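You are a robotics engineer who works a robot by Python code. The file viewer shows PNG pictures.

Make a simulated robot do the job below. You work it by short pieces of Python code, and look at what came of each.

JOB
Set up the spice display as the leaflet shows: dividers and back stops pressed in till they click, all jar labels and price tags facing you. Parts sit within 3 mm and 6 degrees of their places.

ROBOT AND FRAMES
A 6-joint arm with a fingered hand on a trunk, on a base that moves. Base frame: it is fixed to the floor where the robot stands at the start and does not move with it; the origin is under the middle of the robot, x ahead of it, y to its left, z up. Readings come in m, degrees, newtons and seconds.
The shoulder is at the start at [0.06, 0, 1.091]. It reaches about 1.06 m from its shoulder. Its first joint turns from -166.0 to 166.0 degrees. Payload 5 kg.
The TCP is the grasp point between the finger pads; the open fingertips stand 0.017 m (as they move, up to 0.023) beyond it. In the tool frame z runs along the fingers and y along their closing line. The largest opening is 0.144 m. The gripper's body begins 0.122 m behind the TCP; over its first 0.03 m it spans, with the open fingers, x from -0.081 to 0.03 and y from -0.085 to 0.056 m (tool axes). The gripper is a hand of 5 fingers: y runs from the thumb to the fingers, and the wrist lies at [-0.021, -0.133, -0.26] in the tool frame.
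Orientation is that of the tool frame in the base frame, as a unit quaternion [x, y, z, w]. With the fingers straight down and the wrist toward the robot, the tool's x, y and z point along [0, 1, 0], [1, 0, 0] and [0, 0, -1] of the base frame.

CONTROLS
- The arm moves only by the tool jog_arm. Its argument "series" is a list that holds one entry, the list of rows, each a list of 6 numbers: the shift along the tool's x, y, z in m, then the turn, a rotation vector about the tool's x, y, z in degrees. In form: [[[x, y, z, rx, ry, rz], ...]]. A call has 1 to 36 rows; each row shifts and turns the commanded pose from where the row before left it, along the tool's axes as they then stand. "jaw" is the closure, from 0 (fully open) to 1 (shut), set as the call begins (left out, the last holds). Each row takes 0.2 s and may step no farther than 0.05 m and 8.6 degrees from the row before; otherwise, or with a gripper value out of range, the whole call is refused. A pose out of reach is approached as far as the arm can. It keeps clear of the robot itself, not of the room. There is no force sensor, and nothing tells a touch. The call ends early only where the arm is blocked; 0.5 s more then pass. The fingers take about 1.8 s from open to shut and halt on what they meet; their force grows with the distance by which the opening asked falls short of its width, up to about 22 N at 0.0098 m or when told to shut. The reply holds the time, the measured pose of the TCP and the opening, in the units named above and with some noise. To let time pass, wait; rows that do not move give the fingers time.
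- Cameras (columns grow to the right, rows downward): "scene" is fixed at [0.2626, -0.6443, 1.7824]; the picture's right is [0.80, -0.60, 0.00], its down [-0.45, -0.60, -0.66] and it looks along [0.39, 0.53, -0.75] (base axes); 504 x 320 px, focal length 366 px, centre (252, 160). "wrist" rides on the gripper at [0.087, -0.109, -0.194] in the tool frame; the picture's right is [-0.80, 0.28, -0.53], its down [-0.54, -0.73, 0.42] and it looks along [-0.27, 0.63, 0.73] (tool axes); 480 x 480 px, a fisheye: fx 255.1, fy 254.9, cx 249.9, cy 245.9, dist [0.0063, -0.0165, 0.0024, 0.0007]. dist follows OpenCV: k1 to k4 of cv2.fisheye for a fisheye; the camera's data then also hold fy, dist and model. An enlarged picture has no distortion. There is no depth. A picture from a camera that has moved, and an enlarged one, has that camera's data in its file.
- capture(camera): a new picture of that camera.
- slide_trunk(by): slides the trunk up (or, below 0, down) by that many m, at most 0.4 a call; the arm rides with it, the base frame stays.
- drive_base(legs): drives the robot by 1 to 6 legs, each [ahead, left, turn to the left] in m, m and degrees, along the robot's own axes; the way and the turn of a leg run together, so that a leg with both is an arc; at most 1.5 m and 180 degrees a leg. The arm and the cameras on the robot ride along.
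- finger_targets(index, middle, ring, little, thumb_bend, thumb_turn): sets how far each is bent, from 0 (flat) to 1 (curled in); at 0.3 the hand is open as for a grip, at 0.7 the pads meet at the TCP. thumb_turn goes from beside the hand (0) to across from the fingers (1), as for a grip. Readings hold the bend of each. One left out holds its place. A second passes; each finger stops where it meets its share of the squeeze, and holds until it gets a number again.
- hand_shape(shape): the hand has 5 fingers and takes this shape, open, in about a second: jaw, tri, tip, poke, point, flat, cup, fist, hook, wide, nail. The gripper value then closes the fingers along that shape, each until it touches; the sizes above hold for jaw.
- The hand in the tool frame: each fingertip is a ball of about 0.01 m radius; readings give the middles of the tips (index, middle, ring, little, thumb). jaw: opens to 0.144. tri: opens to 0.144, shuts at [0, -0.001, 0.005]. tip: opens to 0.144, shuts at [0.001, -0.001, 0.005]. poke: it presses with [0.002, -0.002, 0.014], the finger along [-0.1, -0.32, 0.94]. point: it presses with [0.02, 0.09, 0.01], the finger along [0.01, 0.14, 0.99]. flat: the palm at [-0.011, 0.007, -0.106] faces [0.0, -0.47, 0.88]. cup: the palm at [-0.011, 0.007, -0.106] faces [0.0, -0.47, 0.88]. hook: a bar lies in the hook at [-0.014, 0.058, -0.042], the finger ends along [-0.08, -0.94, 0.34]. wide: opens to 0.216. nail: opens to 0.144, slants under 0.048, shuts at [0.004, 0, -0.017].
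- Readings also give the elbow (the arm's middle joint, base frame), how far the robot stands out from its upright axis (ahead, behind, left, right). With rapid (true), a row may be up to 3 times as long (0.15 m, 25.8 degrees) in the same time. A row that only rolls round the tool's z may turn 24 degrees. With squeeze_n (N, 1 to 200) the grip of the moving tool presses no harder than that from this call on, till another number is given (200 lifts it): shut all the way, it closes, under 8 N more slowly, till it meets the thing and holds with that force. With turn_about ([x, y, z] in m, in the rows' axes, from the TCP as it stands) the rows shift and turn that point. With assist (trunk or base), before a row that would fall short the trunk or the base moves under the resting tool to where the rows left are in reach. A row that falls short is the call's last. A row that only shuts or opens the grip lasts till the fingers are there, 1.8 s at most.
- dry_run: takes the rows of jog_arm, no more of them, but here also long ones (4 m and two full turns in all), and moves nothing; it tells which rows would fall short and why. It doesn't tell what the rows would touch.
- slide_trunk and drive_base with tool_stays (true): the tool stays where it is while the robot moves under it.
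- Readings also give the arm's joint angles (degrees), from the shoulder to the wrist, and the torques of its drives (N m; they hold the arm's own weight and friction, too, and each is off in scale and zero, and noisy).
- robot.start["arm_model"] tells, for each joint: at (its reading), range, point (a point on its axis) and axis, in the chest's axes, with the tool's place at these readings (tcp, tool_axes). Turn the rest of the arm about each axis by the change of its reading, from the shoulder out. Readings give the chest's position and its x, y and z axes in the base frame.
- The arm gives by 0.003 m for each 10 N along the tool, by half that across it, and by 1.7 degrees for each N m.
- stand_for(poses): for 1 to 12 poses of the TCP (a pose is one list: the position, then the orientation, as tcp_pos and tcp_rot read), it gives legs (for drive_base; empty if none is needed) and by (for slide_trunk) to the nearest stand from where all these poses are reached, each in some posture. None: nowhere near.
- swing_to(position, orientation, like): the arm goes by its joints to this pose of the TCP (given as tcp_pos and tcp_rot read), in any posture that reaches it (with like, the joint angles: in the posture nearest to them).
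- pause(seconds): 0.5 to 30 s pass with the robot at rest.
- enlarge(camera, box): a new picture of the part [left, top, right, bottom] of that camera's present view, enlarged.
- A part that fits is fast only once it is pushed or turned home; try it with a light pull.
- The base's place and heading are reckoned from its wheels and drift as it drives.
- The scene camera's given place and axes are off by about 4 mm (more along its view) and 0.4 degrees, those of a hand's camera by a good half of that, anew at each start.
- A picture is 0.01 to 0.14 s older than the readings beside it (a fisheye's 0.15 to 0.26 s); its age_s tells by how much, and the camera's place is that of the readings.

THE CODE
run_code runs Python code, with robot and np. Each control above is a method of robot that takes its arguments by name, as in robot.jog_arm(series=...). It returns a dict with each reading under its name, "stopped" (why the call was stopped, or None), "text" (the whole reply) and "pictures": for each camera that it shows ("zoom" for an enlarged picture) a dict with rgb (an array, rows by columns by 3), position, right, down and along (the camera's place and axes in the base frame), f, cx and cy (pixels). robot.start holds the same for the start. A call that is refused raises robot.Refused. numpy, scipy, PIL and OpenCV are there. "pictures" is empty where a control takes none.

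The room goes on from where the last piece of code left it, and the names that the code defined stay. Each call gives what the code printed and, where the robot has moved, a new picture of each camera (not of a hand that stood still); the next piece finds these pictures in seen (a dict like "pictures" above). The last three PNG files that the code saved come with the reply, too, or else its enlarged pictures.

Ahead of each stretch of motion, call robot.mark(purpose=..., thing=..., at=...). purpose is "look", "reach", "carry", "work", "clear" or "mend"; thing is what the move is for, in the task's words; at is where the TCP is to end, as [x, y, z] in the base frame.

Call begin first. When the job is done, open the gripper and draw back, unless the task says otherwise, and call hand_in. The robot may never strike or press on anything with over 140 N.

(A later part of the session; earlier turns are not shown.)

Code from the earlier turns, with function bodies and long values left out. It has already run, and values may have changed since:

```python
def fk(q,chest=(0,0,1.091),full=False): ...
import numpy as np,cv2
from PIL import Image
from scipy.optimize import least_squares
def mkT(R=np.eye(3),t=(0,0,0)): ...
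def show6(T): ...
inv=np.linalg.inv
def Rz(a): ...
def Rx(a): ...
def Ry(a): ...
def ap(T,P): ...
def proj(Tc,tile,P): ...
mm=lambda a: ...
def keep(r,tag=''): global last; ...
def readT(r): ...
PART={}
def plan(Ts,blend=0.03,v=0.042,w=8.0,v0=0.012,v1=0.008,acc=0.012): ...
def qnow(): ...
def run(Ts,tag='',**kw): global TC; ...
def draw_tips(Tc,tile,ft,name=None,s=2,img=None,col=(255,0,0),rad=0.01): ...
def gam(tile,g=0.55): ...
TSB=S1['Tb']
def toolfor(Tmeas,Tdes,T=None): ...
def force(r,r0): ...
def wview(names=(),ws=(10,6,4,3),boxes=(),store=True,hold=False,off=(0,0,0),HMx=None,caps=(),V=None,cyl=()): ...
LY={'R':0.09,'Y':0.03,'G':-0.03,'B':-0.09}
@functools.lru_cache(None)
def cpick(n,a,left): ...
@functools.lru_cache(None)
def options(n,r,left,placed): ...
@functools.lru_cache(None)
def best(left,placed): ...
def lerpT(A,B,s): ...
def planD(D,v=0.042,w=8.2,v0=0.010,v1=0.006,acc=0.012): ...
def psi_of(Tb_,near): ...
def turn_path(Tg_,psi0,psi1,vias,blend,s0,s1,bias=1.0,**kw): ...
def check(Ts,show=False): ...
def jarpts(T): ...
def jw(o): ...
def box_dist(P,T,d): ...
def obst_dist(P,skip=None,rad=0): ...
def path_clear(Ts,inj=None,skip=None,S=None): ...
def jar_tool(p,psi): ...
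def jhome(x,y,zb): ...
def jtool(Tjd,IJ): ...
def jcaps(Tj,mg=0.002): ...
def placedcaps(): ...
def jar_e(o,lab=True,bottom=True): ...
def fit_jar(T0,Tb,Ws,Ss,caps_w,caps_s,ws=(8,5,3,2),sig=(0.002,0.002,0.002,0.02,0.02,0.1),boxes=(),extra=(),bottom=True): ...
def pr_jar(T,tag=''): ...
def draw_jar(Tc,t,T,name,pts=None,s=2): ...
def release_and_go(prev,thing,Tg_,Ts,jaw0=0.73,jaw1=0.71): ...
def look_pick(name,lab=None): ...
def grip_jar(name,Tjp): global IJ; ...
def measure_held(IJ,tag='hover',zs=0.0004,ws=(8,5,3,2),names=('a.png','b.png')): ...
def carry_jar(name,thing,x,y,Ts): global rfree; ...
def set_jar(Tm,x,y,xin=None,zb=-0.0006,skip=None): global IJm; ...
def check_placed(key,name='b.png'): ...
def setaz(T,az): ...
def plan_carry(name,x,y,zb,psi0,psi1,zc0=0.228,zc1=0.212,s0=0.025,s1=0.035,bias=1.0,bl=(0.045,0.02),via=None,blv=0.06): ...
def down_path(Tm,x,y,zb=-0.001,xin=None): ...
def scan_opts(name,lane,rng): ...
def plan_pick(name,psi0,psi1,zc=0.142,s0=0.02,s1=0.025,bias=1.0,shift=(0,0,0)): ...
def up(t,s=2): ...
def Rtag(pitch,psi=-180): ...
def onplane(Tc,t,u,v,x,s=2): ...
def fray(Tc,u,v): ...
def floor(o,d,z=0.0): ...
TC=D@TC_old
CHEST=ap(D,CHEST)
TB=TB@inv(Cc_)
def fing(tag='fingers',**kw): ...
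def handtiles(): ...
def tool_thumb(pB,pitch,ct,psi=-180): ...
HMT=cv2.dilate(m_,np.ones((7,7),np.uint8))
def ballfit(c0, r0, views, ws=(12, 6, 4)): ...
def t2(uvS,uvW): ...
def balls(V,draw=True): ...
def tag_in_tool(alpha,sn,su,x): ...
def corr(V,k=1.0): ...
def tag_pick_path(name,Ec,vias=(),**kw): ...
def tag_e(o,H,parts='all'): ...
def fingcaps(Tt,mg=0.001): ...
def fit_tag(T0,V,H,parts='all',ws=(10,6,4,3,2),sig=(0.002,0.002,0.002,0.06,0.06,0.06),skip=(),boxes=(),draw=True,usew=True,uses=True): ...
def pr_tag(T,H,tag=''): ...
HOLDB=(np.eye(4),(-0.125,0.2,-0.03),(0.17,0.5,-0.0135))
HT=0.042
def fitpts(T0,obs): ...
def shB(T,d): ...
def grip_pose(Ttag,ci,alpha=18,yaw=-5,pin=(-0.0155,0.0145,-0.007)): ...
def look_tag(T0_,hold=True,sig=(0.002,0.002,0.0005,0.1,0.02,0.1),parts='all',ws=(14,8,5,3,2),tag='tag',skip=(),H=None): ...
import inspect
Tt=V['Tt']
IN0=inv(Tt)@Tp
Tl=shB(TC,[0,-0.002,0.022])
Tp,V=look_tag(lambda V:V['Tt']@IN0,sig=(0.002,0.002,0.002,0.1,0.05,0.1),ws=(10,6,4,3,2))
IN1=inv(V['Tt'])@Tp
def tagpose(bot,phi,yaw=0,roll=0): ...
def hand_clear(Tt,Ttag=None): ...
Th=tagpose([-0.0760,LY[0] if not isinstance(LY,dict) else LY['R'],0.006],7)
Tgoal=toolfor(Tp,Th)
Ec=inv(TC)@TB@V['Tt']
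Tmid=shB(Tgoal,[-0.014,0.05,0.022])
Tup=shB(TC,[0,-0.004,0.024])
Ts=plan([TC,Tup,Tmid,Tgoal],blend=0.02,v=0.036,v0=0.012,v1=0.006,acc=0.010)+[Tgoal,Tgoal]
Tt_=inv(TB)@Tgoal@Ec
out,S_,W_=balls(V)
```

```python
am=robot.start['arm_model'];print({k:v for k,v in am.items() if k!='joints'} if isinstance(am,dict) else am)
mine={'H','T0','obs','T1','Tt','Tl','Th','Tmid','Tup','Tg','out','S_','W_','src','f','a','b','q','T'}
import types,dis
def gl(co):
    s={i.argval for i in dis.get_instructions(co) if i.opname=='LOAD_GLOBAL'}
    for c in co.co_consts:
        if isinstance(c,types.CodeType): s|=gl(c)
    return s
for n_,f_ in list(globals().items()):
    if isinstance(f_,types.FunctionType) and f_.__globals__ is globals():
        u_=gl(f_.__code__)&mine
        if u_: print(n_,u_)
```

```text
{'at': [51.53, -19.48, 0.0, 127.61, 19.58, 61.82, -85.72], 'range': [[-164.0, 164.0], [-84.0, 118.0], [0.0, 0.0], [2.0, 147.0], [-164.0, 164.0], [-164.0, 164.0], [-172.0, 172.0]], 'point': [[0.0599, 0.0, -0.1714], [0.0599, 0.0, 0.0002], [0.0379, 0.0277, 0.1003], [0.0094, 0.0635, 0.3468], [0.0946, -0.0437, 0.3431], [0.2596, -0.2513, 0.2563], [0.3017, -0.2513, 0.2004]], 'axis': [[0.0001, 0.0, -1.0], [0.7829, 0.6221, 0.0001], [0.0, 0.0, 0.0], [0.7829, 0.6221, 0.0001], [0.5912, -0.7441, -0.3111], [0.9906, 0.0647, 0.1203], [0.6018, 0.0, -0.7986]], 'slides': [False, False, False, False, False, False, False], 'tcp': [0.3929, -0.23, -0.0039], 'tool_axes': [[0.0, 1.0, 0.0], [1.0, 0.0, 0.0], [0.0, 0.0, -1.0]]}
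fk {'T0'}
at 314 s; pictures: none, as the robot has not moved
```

```python
T0=mkT(np.array(am['tool_axes']).T,am['tcp']);TARM0=T0.copy()
print('fk check',show6(inv(readT(last))@fk(qnow(),last['chest position'])))
Th=tagpose([-0.0770,0.09,0.007],7)
Tgoal=toolfor(Tp,Th)
Tmid=shB(Tgoal,[-0.013,0.05,0.021]);Tup=shB(TC,[0,-0.004,0.024])
Ts=plan([TC,Tup,Tmid,Tgoal],blend=0.02,v=0.036,v0=0.012,v1=0.006,acc=0.010)+[Tgoal,Tgoal]
if check(Ts):
    run(Ts,'carry')
    Tp,V=look_tag(lambda V:V['Tt']@IN1,sig=(0.002,0.002,0.002,0.1,0.05,0.1),ws=(10,6,4,3,2))
    IN2=inv(V['Tt'])@Tp;print('in-hand change',show6(inv(IN1)@IN2));print(hand_clear(V['Tt']))
```

```text
fk check [-0.23 -1.17 -1.92 -0.13 -0.08 -0.12]
rows 13 end [ 33.  24. 100. -37.  83. 123.] max step [4. 3. 3. 1. 2. 4.] min|j5| 80.0 elbow 100.0 121.0 err 0.0
every row is in reach
carry t 317.2 stopped None read-cmd(tool) [ 1.44  1.96 -1.96 -0.01  0.05 -0.07] w 0.0082 q [ 33.1  24.2 100.1 -36.9  82.8 123.2] chest z 1.0911
wrist pnp n 1532 med 0.36 inl 0.81 tool-cmd [ 2.88 -0.77  1.06  0.16 -0.   -0.21] tiles 14
   edges [(0, 0, 8, -0.0, 1.0), (0, 1, 5, -1.7, 0.4), (0, 2, 15, -0.1, 0.9), (0, 3, 5, 1.2, 0.2), (0, 4, 5, 1.2, 0.4), (0, 6, 28, 0.0, 0.6), (0, 7, 28, -0.1, 1.0), (1, 0, 20, 0.0, 0.7), (1, 1, 9, -1.6, 0.0), (1, 2, 26, -0.1, 1.0), (1, 3, 5, -2.0, 0.0), (1, 4, 5, 0.2, 0.8), (1, 5, 5, 0.2, 1.0), (1, 6, 28, -0.7, 0.8), (1, 7, 25, -0.0, 1.0), (1, 8, 12, 0.1, 1.0)]
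tag top [-81.2  88.1  49.7] bottom [-78.2  90.2   7.8] lean fwd 4.1 roll -3.0 yaw -0.8
tips in tag [[-16.7, 12.0, -8.0], [5.6, 11.8, -6.4], [-7.6, -10.5, -8.8]] [0.73, 0.74, 0.95, 0.96, 0.67, 1.0]
in-hand change [-0.53 -1.26  1.48  2.8  -2.98 -1.19]
((3, 'pRf'), np.float64(12.7))
at 317 s; pictures: scene, wrist, a.png, b.png
```

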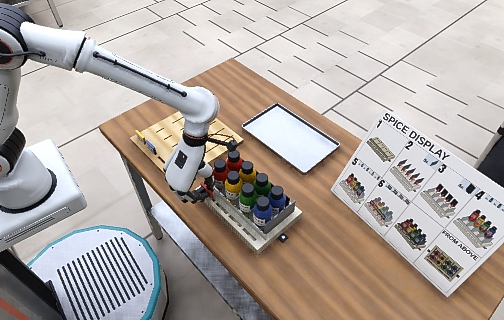

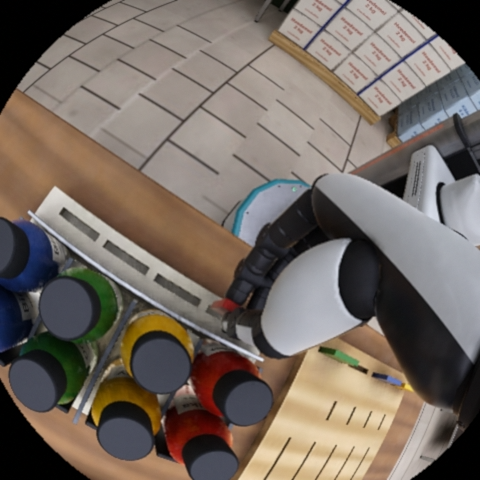

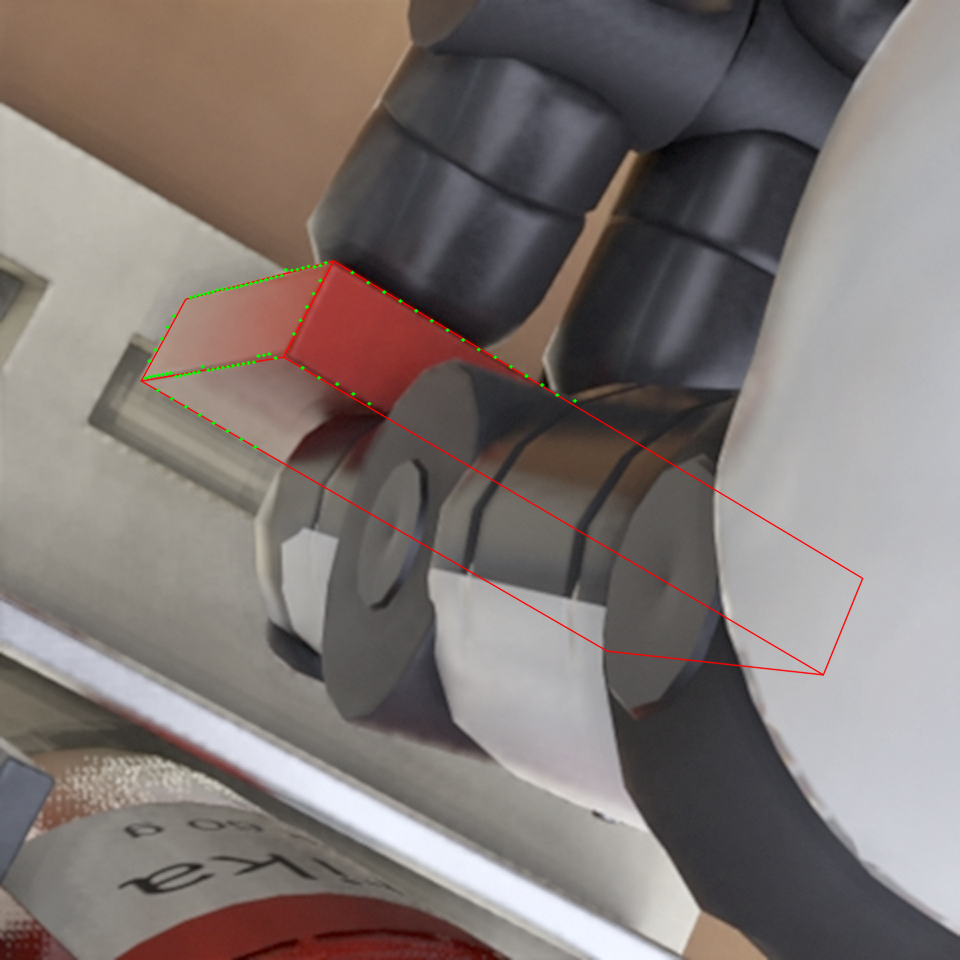

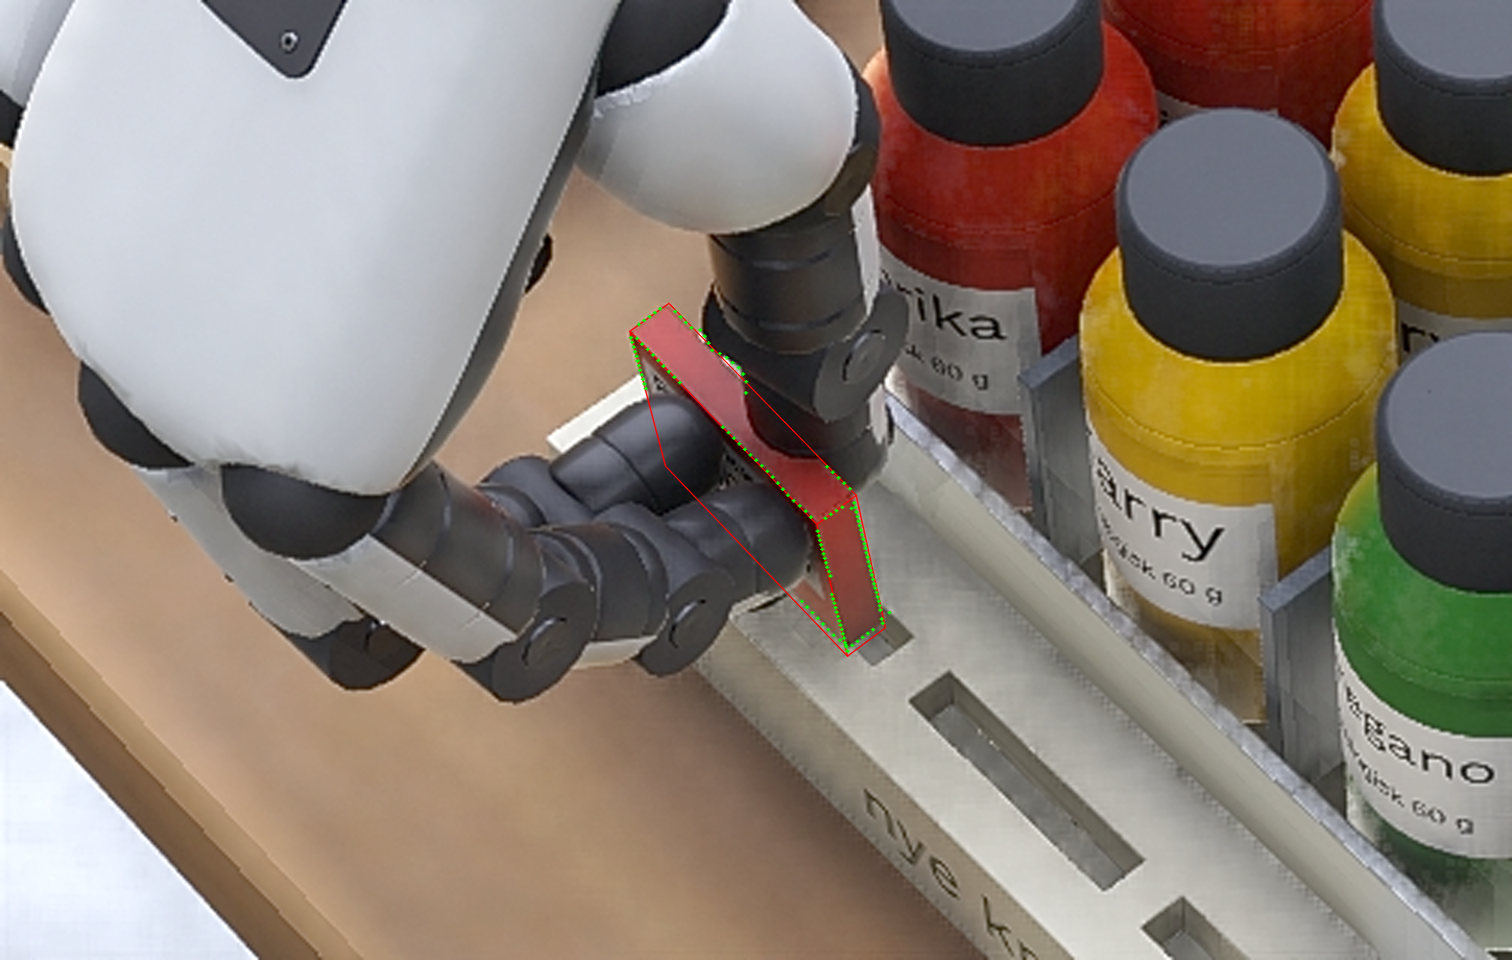

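```python
def crop(tile,Tc,P,r,s,g=0.8,lines=()):
    uv=proj(Tc,tile,np.array(P));l,t=int(uv[0]-r),int(uv[1]-r)
    im=np.array(Image.fromarray(gam(tile,g)['rgb'] if isinstance(gam(tile,g),dict) else gam(tile,g)).crop((l,t,l+2*r,t+2*r)).resize((2*r*s,2*r*s),Image.BICUBIC))
    im2=im.copy()
    for a_,b_,col in lines:
        u=(proj(Tc,tile,np.array([a_,b_]))-[l,t]+0.0)*s
        cv2.line(im2,tuple((u[0]*16).astype(int).tolist()),tuple((u[1]*16).astype(int).tolist()),col,1,cv2.LINE_AA,4)
    return np.hstack([im,im2])
def boxlines(T,d,col):
    C=np.array([[x,y,z] for x in(-d[0]/2,d[0]/2) for y in (-d[1]/2,d[1]/2) for z in (0,-d[2])]);C2=ap(T,C)
    return [(C2[i],C2[j],col) for i in range(8) for j in range(i) if (C[i]!=C[j]).sum()==1]
def slotlines(y): return boxlines(mkT(Rz(90),[-0.074,y,0]),(0.051,0.009,0.010),(0,0,255))
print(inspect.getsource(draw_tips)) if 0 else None
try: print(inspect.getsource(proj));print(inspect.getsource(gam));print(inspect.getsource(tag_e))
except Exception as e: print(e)
L_=boxlines(Tp,(0.05,0.008,HT),(255,0,0))+slotlines(0.09)
Pc=ap(Tp,[-0.025,0,-0.03])
Image.fromarray(np.vstack([crop(V['Wg'],V['Tb'],Pc,75,5,lines=L_),crop(V['Sg'],TSB,ap(Tp,[-0.025,0,-0.025]),46,8,lines=L_)[:, :0].reshape(736,0,3) if 0 else crop(V['Sg'],TSB,ap(Tp,[-0.025,0,-0.025]),50,15,lines=L_)[::2,::2]])).save('a.png')
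```

```text
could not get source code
at 317 s; pictures: a.png
```

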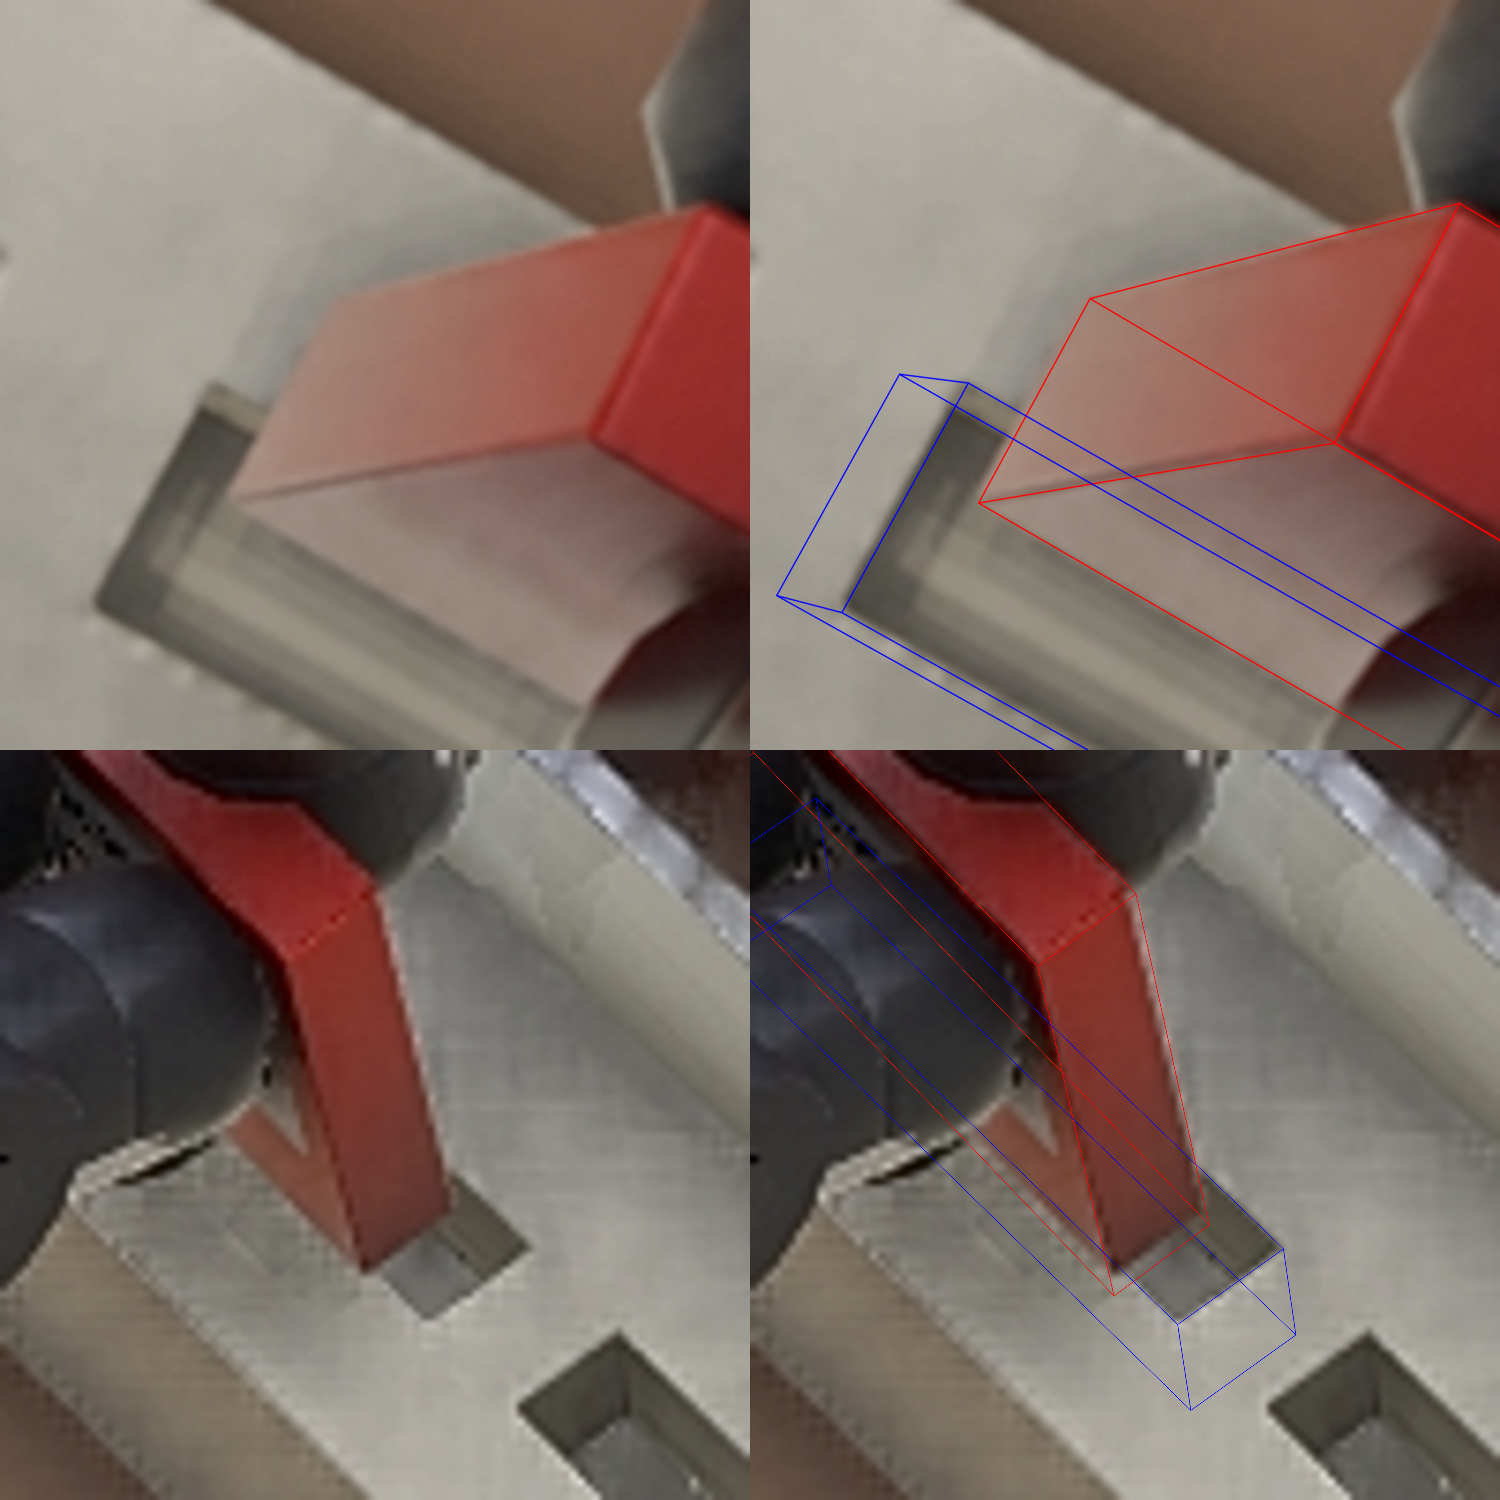

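```python
BX=[HOLDB,(np.eye(4),(-.09,-.14,-.03),(.09,.14,0.0002))]
FT={}
for h_ in (0.038,0.039,0.040,0.041):
    FT[h_]=fit_tag(Tp,V,h_,'all',boxes=BX,ws=(5,4,3,2),sig=(0.002,0.002,0.002,0.1,0.1,0.1),draw=False);pr_tag(FT[h_],h_,str(h_))
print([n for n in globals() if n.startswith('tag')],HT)
import dis
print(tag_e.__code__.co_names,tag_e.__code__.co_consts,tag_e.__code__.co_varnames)
```

```text
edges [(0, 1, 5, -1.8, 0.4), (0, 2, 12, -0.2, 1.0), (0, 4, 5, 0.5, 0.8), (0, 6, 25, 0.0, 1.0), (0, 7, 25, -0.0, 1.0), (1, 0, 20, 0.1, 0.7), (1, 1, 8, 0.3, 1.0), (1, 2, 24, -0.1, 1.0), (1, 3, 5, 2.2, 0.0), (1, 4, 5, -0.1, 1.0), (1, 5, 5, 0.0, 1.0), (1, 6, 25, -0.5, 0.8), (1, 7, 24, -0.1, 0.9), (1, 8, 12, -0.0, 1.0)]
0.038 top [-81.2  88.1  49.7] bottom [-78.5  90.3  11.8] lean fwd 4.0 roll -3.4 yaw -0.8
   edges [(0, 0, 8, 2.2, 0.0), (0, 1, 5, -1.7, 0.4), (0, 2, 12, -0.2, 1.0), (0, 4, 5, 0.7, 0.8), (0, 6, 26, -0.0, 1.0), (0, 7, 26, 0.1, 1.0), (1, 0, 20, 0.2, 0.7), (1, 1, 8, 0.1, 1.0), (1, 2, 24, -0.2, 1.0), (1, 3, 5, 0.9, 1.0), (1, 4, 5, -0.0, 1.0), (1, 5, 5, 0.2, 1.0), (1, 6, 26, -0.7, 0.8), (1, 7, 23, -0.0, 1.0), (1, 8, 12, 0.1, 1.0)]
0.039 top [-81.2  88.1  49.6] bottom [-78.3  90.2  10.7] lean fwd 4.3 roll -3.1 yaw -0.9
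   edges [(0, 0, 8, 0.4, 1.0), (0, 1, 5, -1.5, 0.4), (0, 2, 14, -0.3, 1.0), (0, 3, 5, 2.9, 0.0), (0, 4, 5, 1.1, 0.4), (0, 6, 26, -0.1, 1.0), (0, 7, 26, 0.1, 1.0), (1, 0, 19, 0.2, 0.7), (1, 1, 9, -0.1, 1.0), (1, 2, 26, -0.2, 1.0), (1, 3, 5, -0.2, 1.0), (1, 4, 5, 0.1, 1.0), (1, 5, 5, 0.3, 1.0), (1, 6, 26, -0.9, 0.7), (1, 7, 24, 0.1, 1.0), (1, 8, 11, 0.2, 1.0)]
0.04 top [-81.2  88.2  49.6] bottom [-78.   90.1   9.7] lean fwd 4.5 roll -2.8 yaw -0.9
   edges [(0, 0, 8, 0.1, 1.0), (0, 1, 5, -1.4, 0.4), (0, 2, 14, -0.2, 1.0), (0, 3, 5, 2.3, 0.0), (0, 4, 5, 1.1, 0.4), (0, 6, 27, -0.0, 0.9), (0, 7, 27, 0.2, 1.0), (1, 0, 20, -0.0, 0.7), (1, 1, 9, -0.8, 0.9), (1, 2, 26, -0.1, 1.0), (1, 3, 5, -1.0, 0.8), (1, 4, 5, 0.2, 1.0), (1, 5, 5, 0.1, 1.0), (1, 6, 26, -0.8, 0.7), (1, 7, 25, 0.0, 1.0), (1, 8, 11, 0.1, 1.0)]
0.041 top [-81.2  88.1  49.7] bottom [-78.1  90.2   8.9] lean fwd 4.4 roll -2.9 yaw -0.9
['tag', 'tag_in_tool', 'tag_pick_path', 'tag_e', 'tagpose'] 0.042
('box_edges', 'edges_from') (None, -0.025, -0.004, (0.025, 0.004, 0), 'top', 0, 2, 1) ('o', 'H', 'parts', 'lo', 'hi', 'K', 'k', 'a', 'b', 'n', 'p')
at 317 s; pictures: none, as the robot has not moved
```

```python
def croporg(tile,Tc,P,r):
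    uv=proj(Tc,tile,np.array(P));return np.array([int(uv[0]-r),int(uv[1]-r)])
ow=croporg(V['Wg'],V['Tb'],Pc,75);os_=croporg(V['Sg'],TSB,ap(Tp,[-0.025,0,-0.025]),50)
def tri2(uw,us):
    f_=lambda p:np.r_[(proj(V['Tb'],V['Wg'],p)-(ow+np.array(uw)/5)),(proj(TSB,V['Sg'],p)-(os_+np.array(us)/7.5))]
    s_=least_squares(f_,[-0.078,0.065,0.01],x_scale=1e-3);return mm(s_.x),s_.fun.round(1)
for n_,uw,us in [('bot front',(340,298),(363,524)),('bot back',(230,500),(452,460)),('top front',(706,205),(287,212)),('top back',(588,438),(378,140)),('slot front',(212,380),(430,570)),('slot back',(94,604),(530,497))]:
    print(n_,*tri2(uw,us))
print(mm(ap(FT[0.040],[[-.025,.004,-.04],[-.025,-.004,-.04],[-.025,.004,0],[-.025,-.004,0]])))
print(V['Wg']['f'],V['Sg']['f'],mm(V['Tb'][:3,3]),mm(TSB[:3,3]))
```

```text
bot front [-82.2  64.7   8.9] [ 0.3 -0.   0.8  0.3]
bot back [-74.5  64.8   8.6] [ 0.4 -0.   1.1  0.3]
top front [-85.4  63.1  48.4] [ 0.1 -0.   0.4  0.2]
top back [-77.7  63.1  49. ] [ 0.2 -0.   0.7  0.3]
slot front [-78.4  64.1   0.8] [ 0.1 -0.   0.2  0. ]
slot back [-69.8  64.3   0.6] [ 0.1 -0.   0.1  0. ]
[[-82.4  65.2   8.2]
 [-74.4  65.    8.8]
 [-85.6  63.3  48. ]
 [-77.6  63.1  48.7]]
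1382.5 2197.9 [-54.6   2.4 250.3] [-412.6 -484.7  904.4]
at 317 s; pictures: none, as the robot has not moved
```

```python
HT=0.040
for n_ in ('tG','tB','tY'): PART[n_]=(PART[n_][0],(0.05,0.008,0.040))
HOLDB=(np.eye(4),(-0.125,0.2,-0.03),(0.17,0.5,-0.012))
def tri(uw,us,V_=None,p0=(-0.07,0.07,0.05)):
    V_=V if V_ is None else V_
    f_=lambda p:np.r_[(proj(V_['Tb'],V_['Wg'],p)-np.array(uw)/2),(proj(TSB,V_['Sg'],p)-np.array(us)/3)]
    s_=least_squares(f_,p0,x_scale=1e-3);return s_.x,s_.fun.round(1)
ipd,r_=tri((390,530),(864,353));print('IP disc',mm(ipd),r_,'tool',mm(ap(inv(V['Tt']),ipd)))
nl,r_=tri((268,632),(893,430));print('nail',mm(nl),r_,'tool',mm(ap(inv(V['Tt']),nl)))
ft=np.array(last['fingertips']);print('thumb',mm(ap(V['Tt'],ft[4])),mm(ft[4]),'pitch',np.degrees(np.arcsin(V['Tt'][0,2])).round(1))
# blend of the edge fit and the corner triangulation (slot-relative)
Tm=tagpose([-0.0780,0.09005,0.0092],4.5,yaw=-0.9,roll=-2.5);pr_tag(Tm,HT,'Tm');print(mm(ap(Tm,[[-.025,0,-.04],[-.025,0,0]])))
for phi in (4,5,6,7):
    for e_ in (5,7):
        Td=tagpose([-0.074+e_/2000*np.tan(np.radians(phi)),0.09,-e_/1000],phi);M_=Td@inv(Tm)
        print(phi,e_,'IP',mm(ap(M_,ipd)),'nail',mm(ap(M_,nl)),'thumb',mm(ap(M_@V['Tt'],ft[4])),hand_clear(M_@V['Tt']))
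```

```text
IP disc [-68.6  67.6  73.4] [ 0.5 -0.   1.5  0.7] tool [ 13.5 -33.4 -24.6]
nail [-60.5  75.4  38.3] [ 0.4 -0.   1.3  0.5] tool [  5.1 -29.9  11. ]
thumb [-70.1  80.8  41.2] [ -0.4 -21.8   5.1] pitch 18.8
Tm top [-81.2  88.4  49. ] bottom [-78.   90.1   9.2] lean fwd 4.5 roll -2.5 yaw -0.9
[[-78.4  65.1   8.1]
 [-81.6  63.4  47.9]]
4 5 IP [-63.6  70.5  60. ] nail [-55.9  76.9  24.6] thumb [-65.5  82.3  27.3] ((-2, 'pRf'), np.float64(1.1))
4 7 IP [-63.5  70.5  58. ] nail [-55.8  76.9  22.6] thumb [-65.5  82.3  25.3] ((-2, 'pRf'), np.float64(0.6))
5 5 IP [-64.6  70.5  60.2] nail [-56.3  76.9  24.9] thumb [-66.1  82.3  27.5] ((-1, 'pRf'), np.float64(1.6))
5 7 IP [-64.6  70.5  58.2] nail [-56.3  76.9  22.9] thumb [-66.   82.3  25.5] ((-1, 'pRf'), np.float64(1.1))
6 5 IP [-65.7  70.5  60.3] nail [-56.8  76.9  25.2] thumb [-66.6  82.3  27.6] ((0, 'pRf'), np.float64(2.2))
6 7 IP [-65.6  70.5  58.3] nail [-56.7  76.9  23.2] thumb [-66.5  82.3  25.6] ((0, 'pRf'), np.float64(1.6))
7 5 IP [-66.8  70.5  60.5] nail [-57.3  76.9  25.5] thumb [-67.1  82.3  27.7] ((1, 'pRf'), np.float64(2.7))
7 7 IP [-66.7  70.5  58.5] nail [-57.2  76.9  23.5] thumb [-67.   82.3  25.7] ((1, 'pRf'), np.float64(2.1))
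at 317 s; pictures: none, as the robot has not moved
```

```python
def look2(Tpred_in,sig=(0.0015,0.0015,0.0015,0.06,0.06,0.06),ly=0.09,hold=True,skip=()):
    global V,Tp,ow,os_
    V=wview(hold=hold,HMx=HMT,caps=placedcaps(),ws=(10,6,4,3))
    Tq=V['Tt']@Tpred_in if not callable(Tpred_in) else Tpred_in(V)
    Tp=fit_tag(Tq,V,HT,'all',boxes=[HOLDB,(np.eye(4),(-.09,-.14,-.03),(.09,.14,0.0002))],ws=(8,6,4,3,2),sig=sig,skip=skip);pr_tag(Tp,HT,'tag')
    print('right end bottom',mm(ap(Tp,[-.025,0,-HT])),'left end bottom',mm(ap(Tp,[.025,0,-HT])))
    print('tips in tag',mm(ap(inv(Tp)@V['Tt'],np.array(last['fingertips'])[[0,1,4]])).tolist(),last['bend'])
    L_=boxlines(Tp,(0.05,0.008,HT),(255,0,0))+slotlines(ly)
    Pw=ap(Tp,[-0.025,0,-0.028]);Ps=ap(Tp,[-0.025,0,-0.022]);ow=croporg(V['Wg'],V['Tb'],Pw,75);os_=croporg(V['Sg'],TSB,Ps,50)
    Image.fromarray(np.vstack([crop(V['Wg'],V['Tb'],Pw,75,5,lines=L_),cv2.resize(crop(V['Sg'],TSB,Ps,50,15,lines=L_),None,fx=.5,fy=.5,interpolation=cv2.INTER_AREA)])).save('c.png')
    return Tp
Td=tagpose([-0.0741,0.08995,0.0025],5.3,roll=-0.7)
Tg=toolfor(Tm,Td);INp=inv(V['Tt'])@Tm
Ts=[shB(lerpT(TC,Tg,0.55),[0,0,0.0015]),shB(lerpT(TC,Tg,0.92),[0,0,0.0008]),Tg,Tg,Tg]
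run(Ts,'align')
look2(INp);print('in-hand change',show6(inv(INp)@inv(V['Tt'])@Tp))
```

```text
align t 318.3 stopped None read-cmd(tool) [ 1.54  1.09 -1.43 -0.13 -0.    0.03] w 0.0082 q [ 32.3  24.  101.7 -36.9  79.4 125.7] chest z 1.0911
wrist pnp n 1207 med 0.42 inl 0.77 tool-cmd [ 1.94 -0.37  1.27  0.09 -0.03 -0.1 ] tiles 12
   edges [(0, 0, 8, 0.3, 1.0), (0, 1, 6, -2.2, 0.3), (0, 2, 14, -0.0, 0.9), (0, 3, 5, 0.5, 1.0), (0, 4, 5, 0.6, 1.0), (0, 6, 26, -1.0, 0.5), (0, 7, 26, -0.7, 0.6), (1, 0, 20, -0.0, 0.8), (1, 1, 9, 1.0, 0.4), (1, 2, 28, -0.2, 1.0), (1, 3, 5, -0.3, 1.0), (1, 4, 5, 0.2, 1.0), (1, 5, 5, 0.2, 1.0), (1, 6, 26, -0.7, 1.0), (1, 7, 26, -0.1, 0.8), (1, 8, 11, 0.1, 1.0)]
tag top [-77.9  89.9  42.7] bottom [-74.5  90.5   2.9] lean fwd 4.9 roll -1.0 yaw -0.5
right end bottom [-74.7  65.5   2.4] left end bottom [-74.2 115.5   3.3]
tips in tag [[-16.5, 12.1, -8.2], [5.8, 12.1, -6.5], [-7.2, -10.4, -9.0]] [0.73, 0.74, 0.95, 0.96, 0.67, 1.0]
in-hand change [-0.47 -0.26  0.78  0.29 -0.22 -0.46]
at 318 s; pictures: scene, wrist, a.png, b.png, c.png
```

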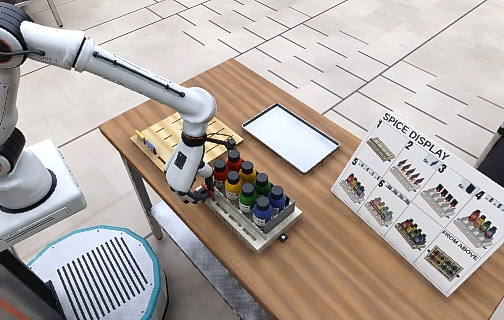

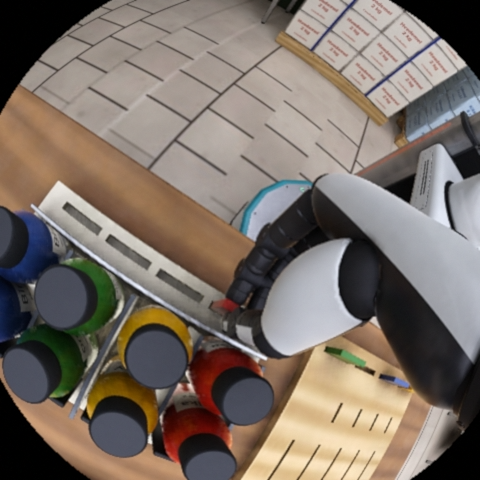

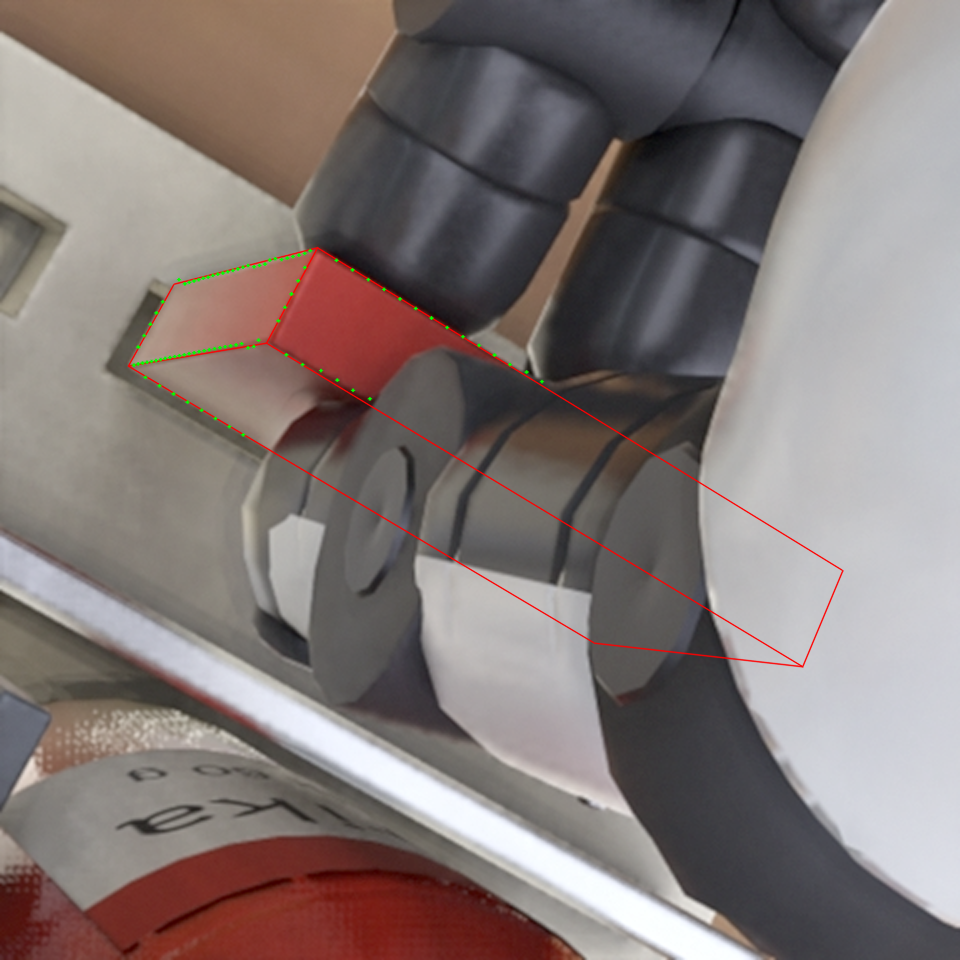

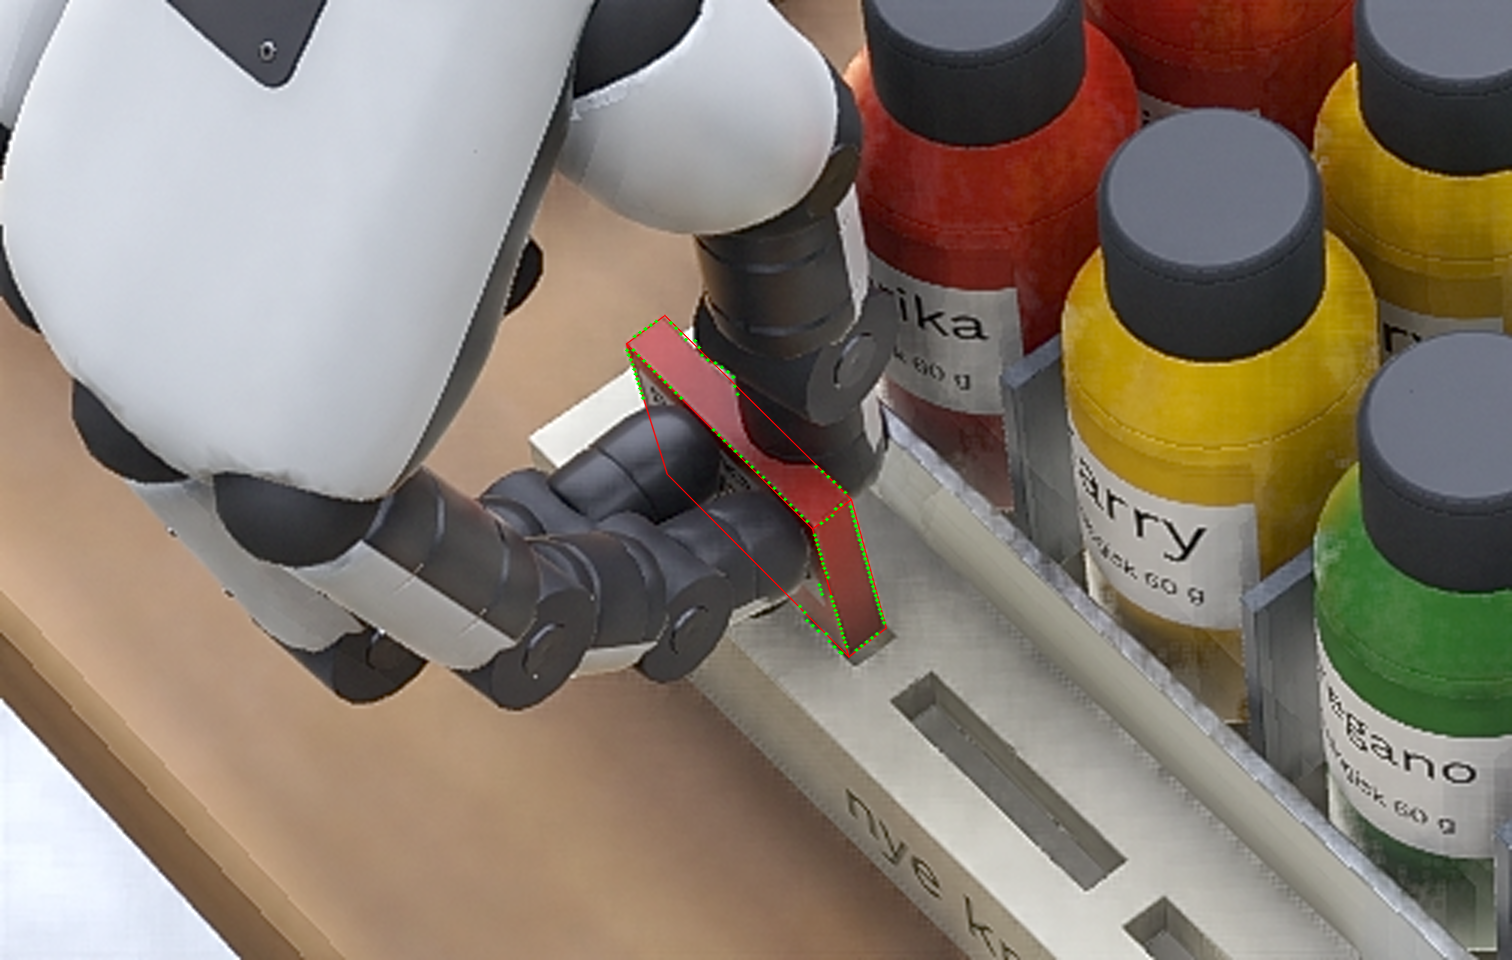

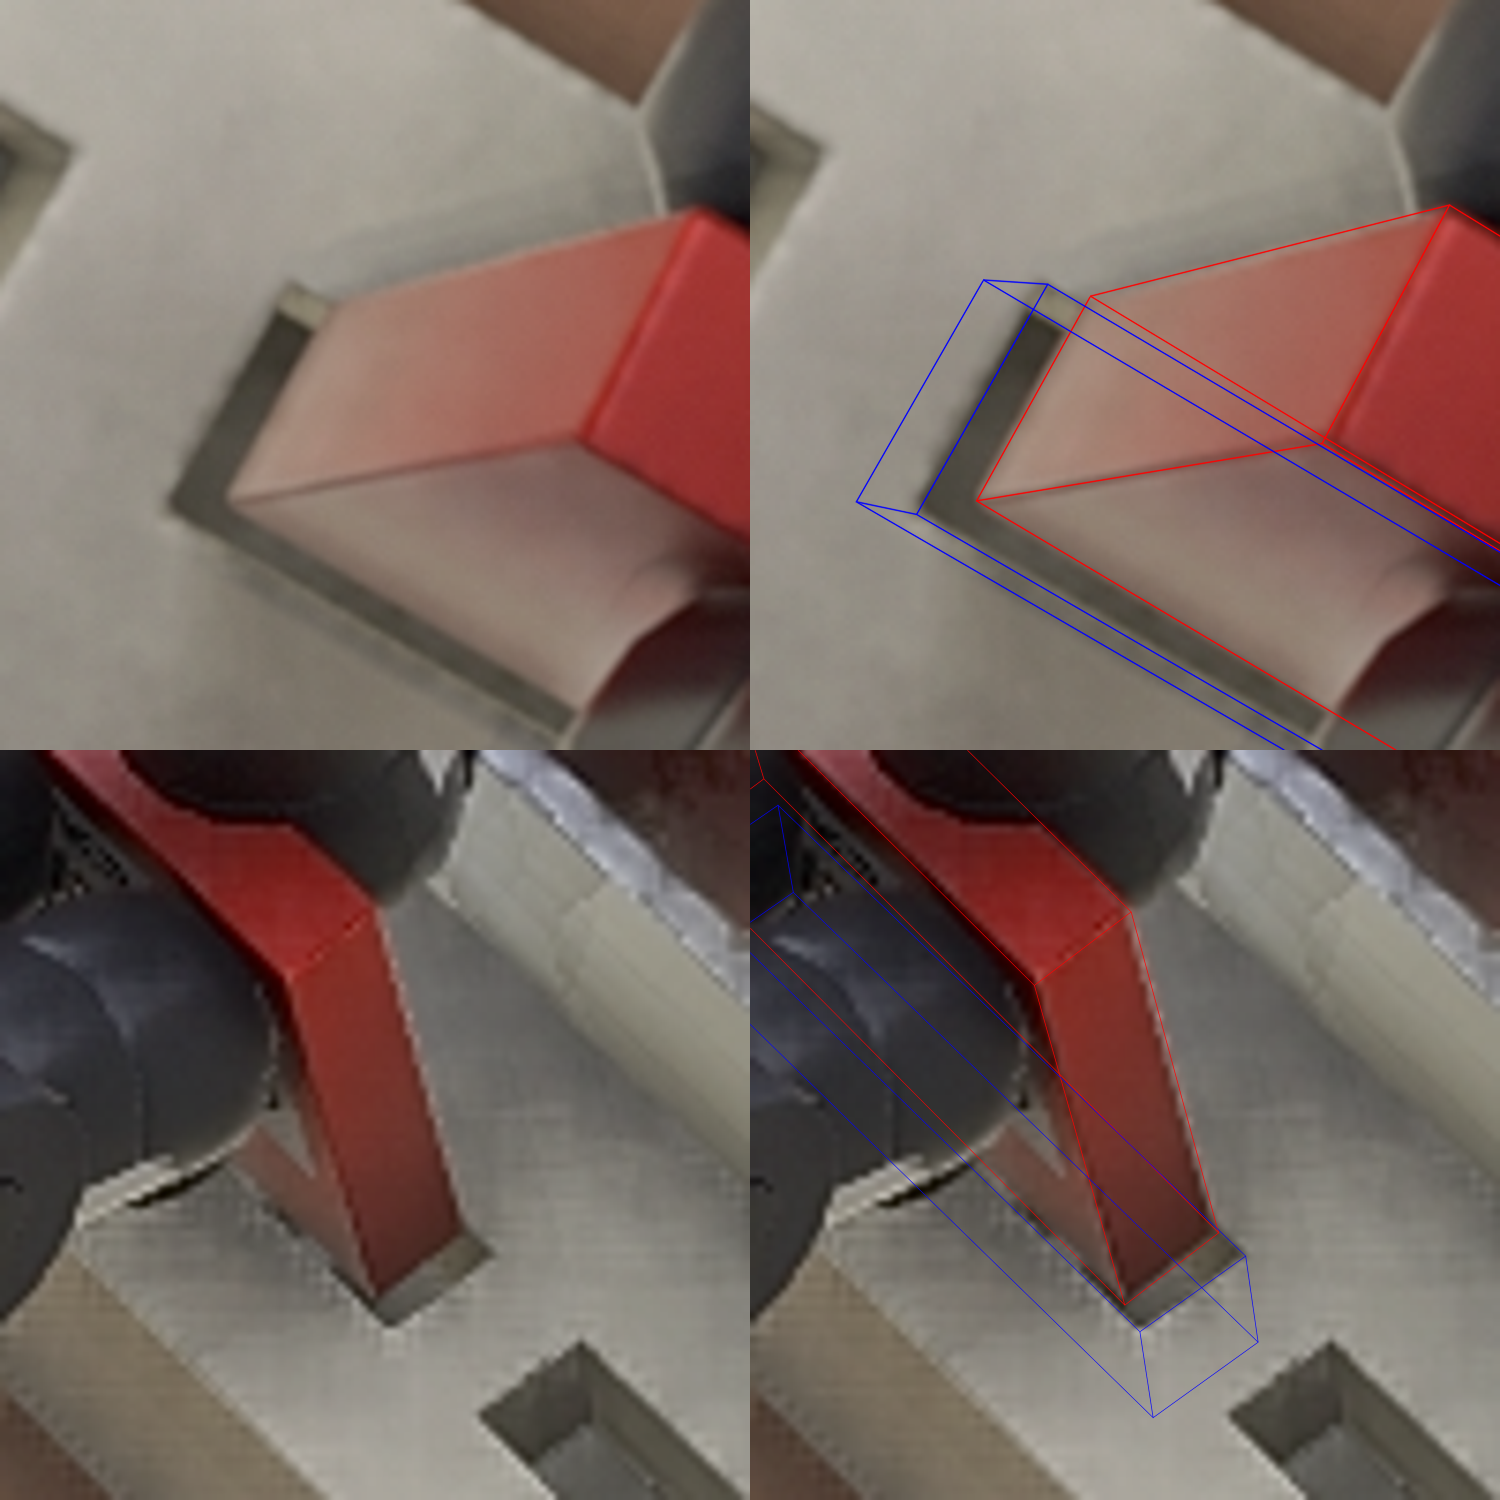

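```python
for n_,uw,us in [('bot front',(341,300),(379,548)),('bot back',(229,498),(465,480)),('slot front',(291,281),(391,577)),('slot back',(168,504),(495,503))]:
    print(n_,*tri2(uw,us))
INp=inv(V['Tt'])@Tp;rfree=last
Ta=toolfor(Tp,mkT(t=[0.0005,-0.0006,-0.0005])@Tp@mkT(Rz(0.2)))
Ts=[Ta,Ta,shB(Ta,[0,0,-0.0015]),shB(Ta,[0,0,-0.003]),shB(Ta,[0.0001,0,-0.005]),shB(Ta,[0.0002,0,-0.0075]),shB(Ta,[0.0003,0,-0.0094])];Ts+=[Ts[-1]]*2
run(Ts,'insert');print('force',force(last,rfree))
look2(INp);print('in-hand change',show6(inv(INp)@inv(V['Tt'])@Tp))
```

```text
bot front [-78.5  65.5   2.9] [-0.1  0.  -0.3 -0.1]
bot back [-70.8  65.5   3.2] [ 0.1 -0.   0.3  0.1]
slot front [-78.4  64.1   0.8] [ 0.1 -0.   0.3  0.1]
slot back [-69.8  64.2   0.9] [-0.   0.  -0.1 -0. ]
insert t 320.2 stopped None read-cmd(tool) [ 1.1   3.23 -0.62 -0.06  0.    0.39] w 0.0082 q [ 32.3  25.  101.7 -36.6  78.2 126.5] chest z 1.091
force [1.2 0.4 1. ]
wrist pnp n 1214 med 0.37 inl 0.75 tool-cmd [ 2.   -0.67  1.13  0.04 -0.01  0.12] tiles 13
   edges [(0, 1, 5, -0.5, 0.6), (0, 2, 15, -0.1, 0.9), (0, 4, 5, 0.3, 1.0), (0, 6, 22, -1.0, 0.5), (0, 7, 22, -0.6, 0.8), (1, 0, 19, 0.0, 0.8), (1, 2, 28, -0.0, 1.0), (1, 4, 5, -0.1, 0.8), (1, 5, 5, -0.3, 1.0), (1, 6, 22, -0.6, 1.0), (1, 7, 22, -0.2, 1.0), (1, 8, 11, -0.0, 1.0)]
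tag top [-76.8  89.2  33.1] bottom [-73.9  90.1  -6.8] lean fwd 4.0 roll -1.3 yaw -0.3
right end bottom [-74.1  65.1  -7.3] left end bottom [-73.8 115.1  -6.2]
tips in tag [[-16.5, 12.2, -8.3], [5.8, 12.1, -6.8], [-7.3, -10.4, -8.9]] [0.73, 0.74, 0.95, 0.96, 0.67, 1.0]
in-hand change [ 0.04 -0.08  0.06  0.88 -0.3   0.22]
at 320 s; pictures: scene, wrist, a.png, b.png, c.png
```

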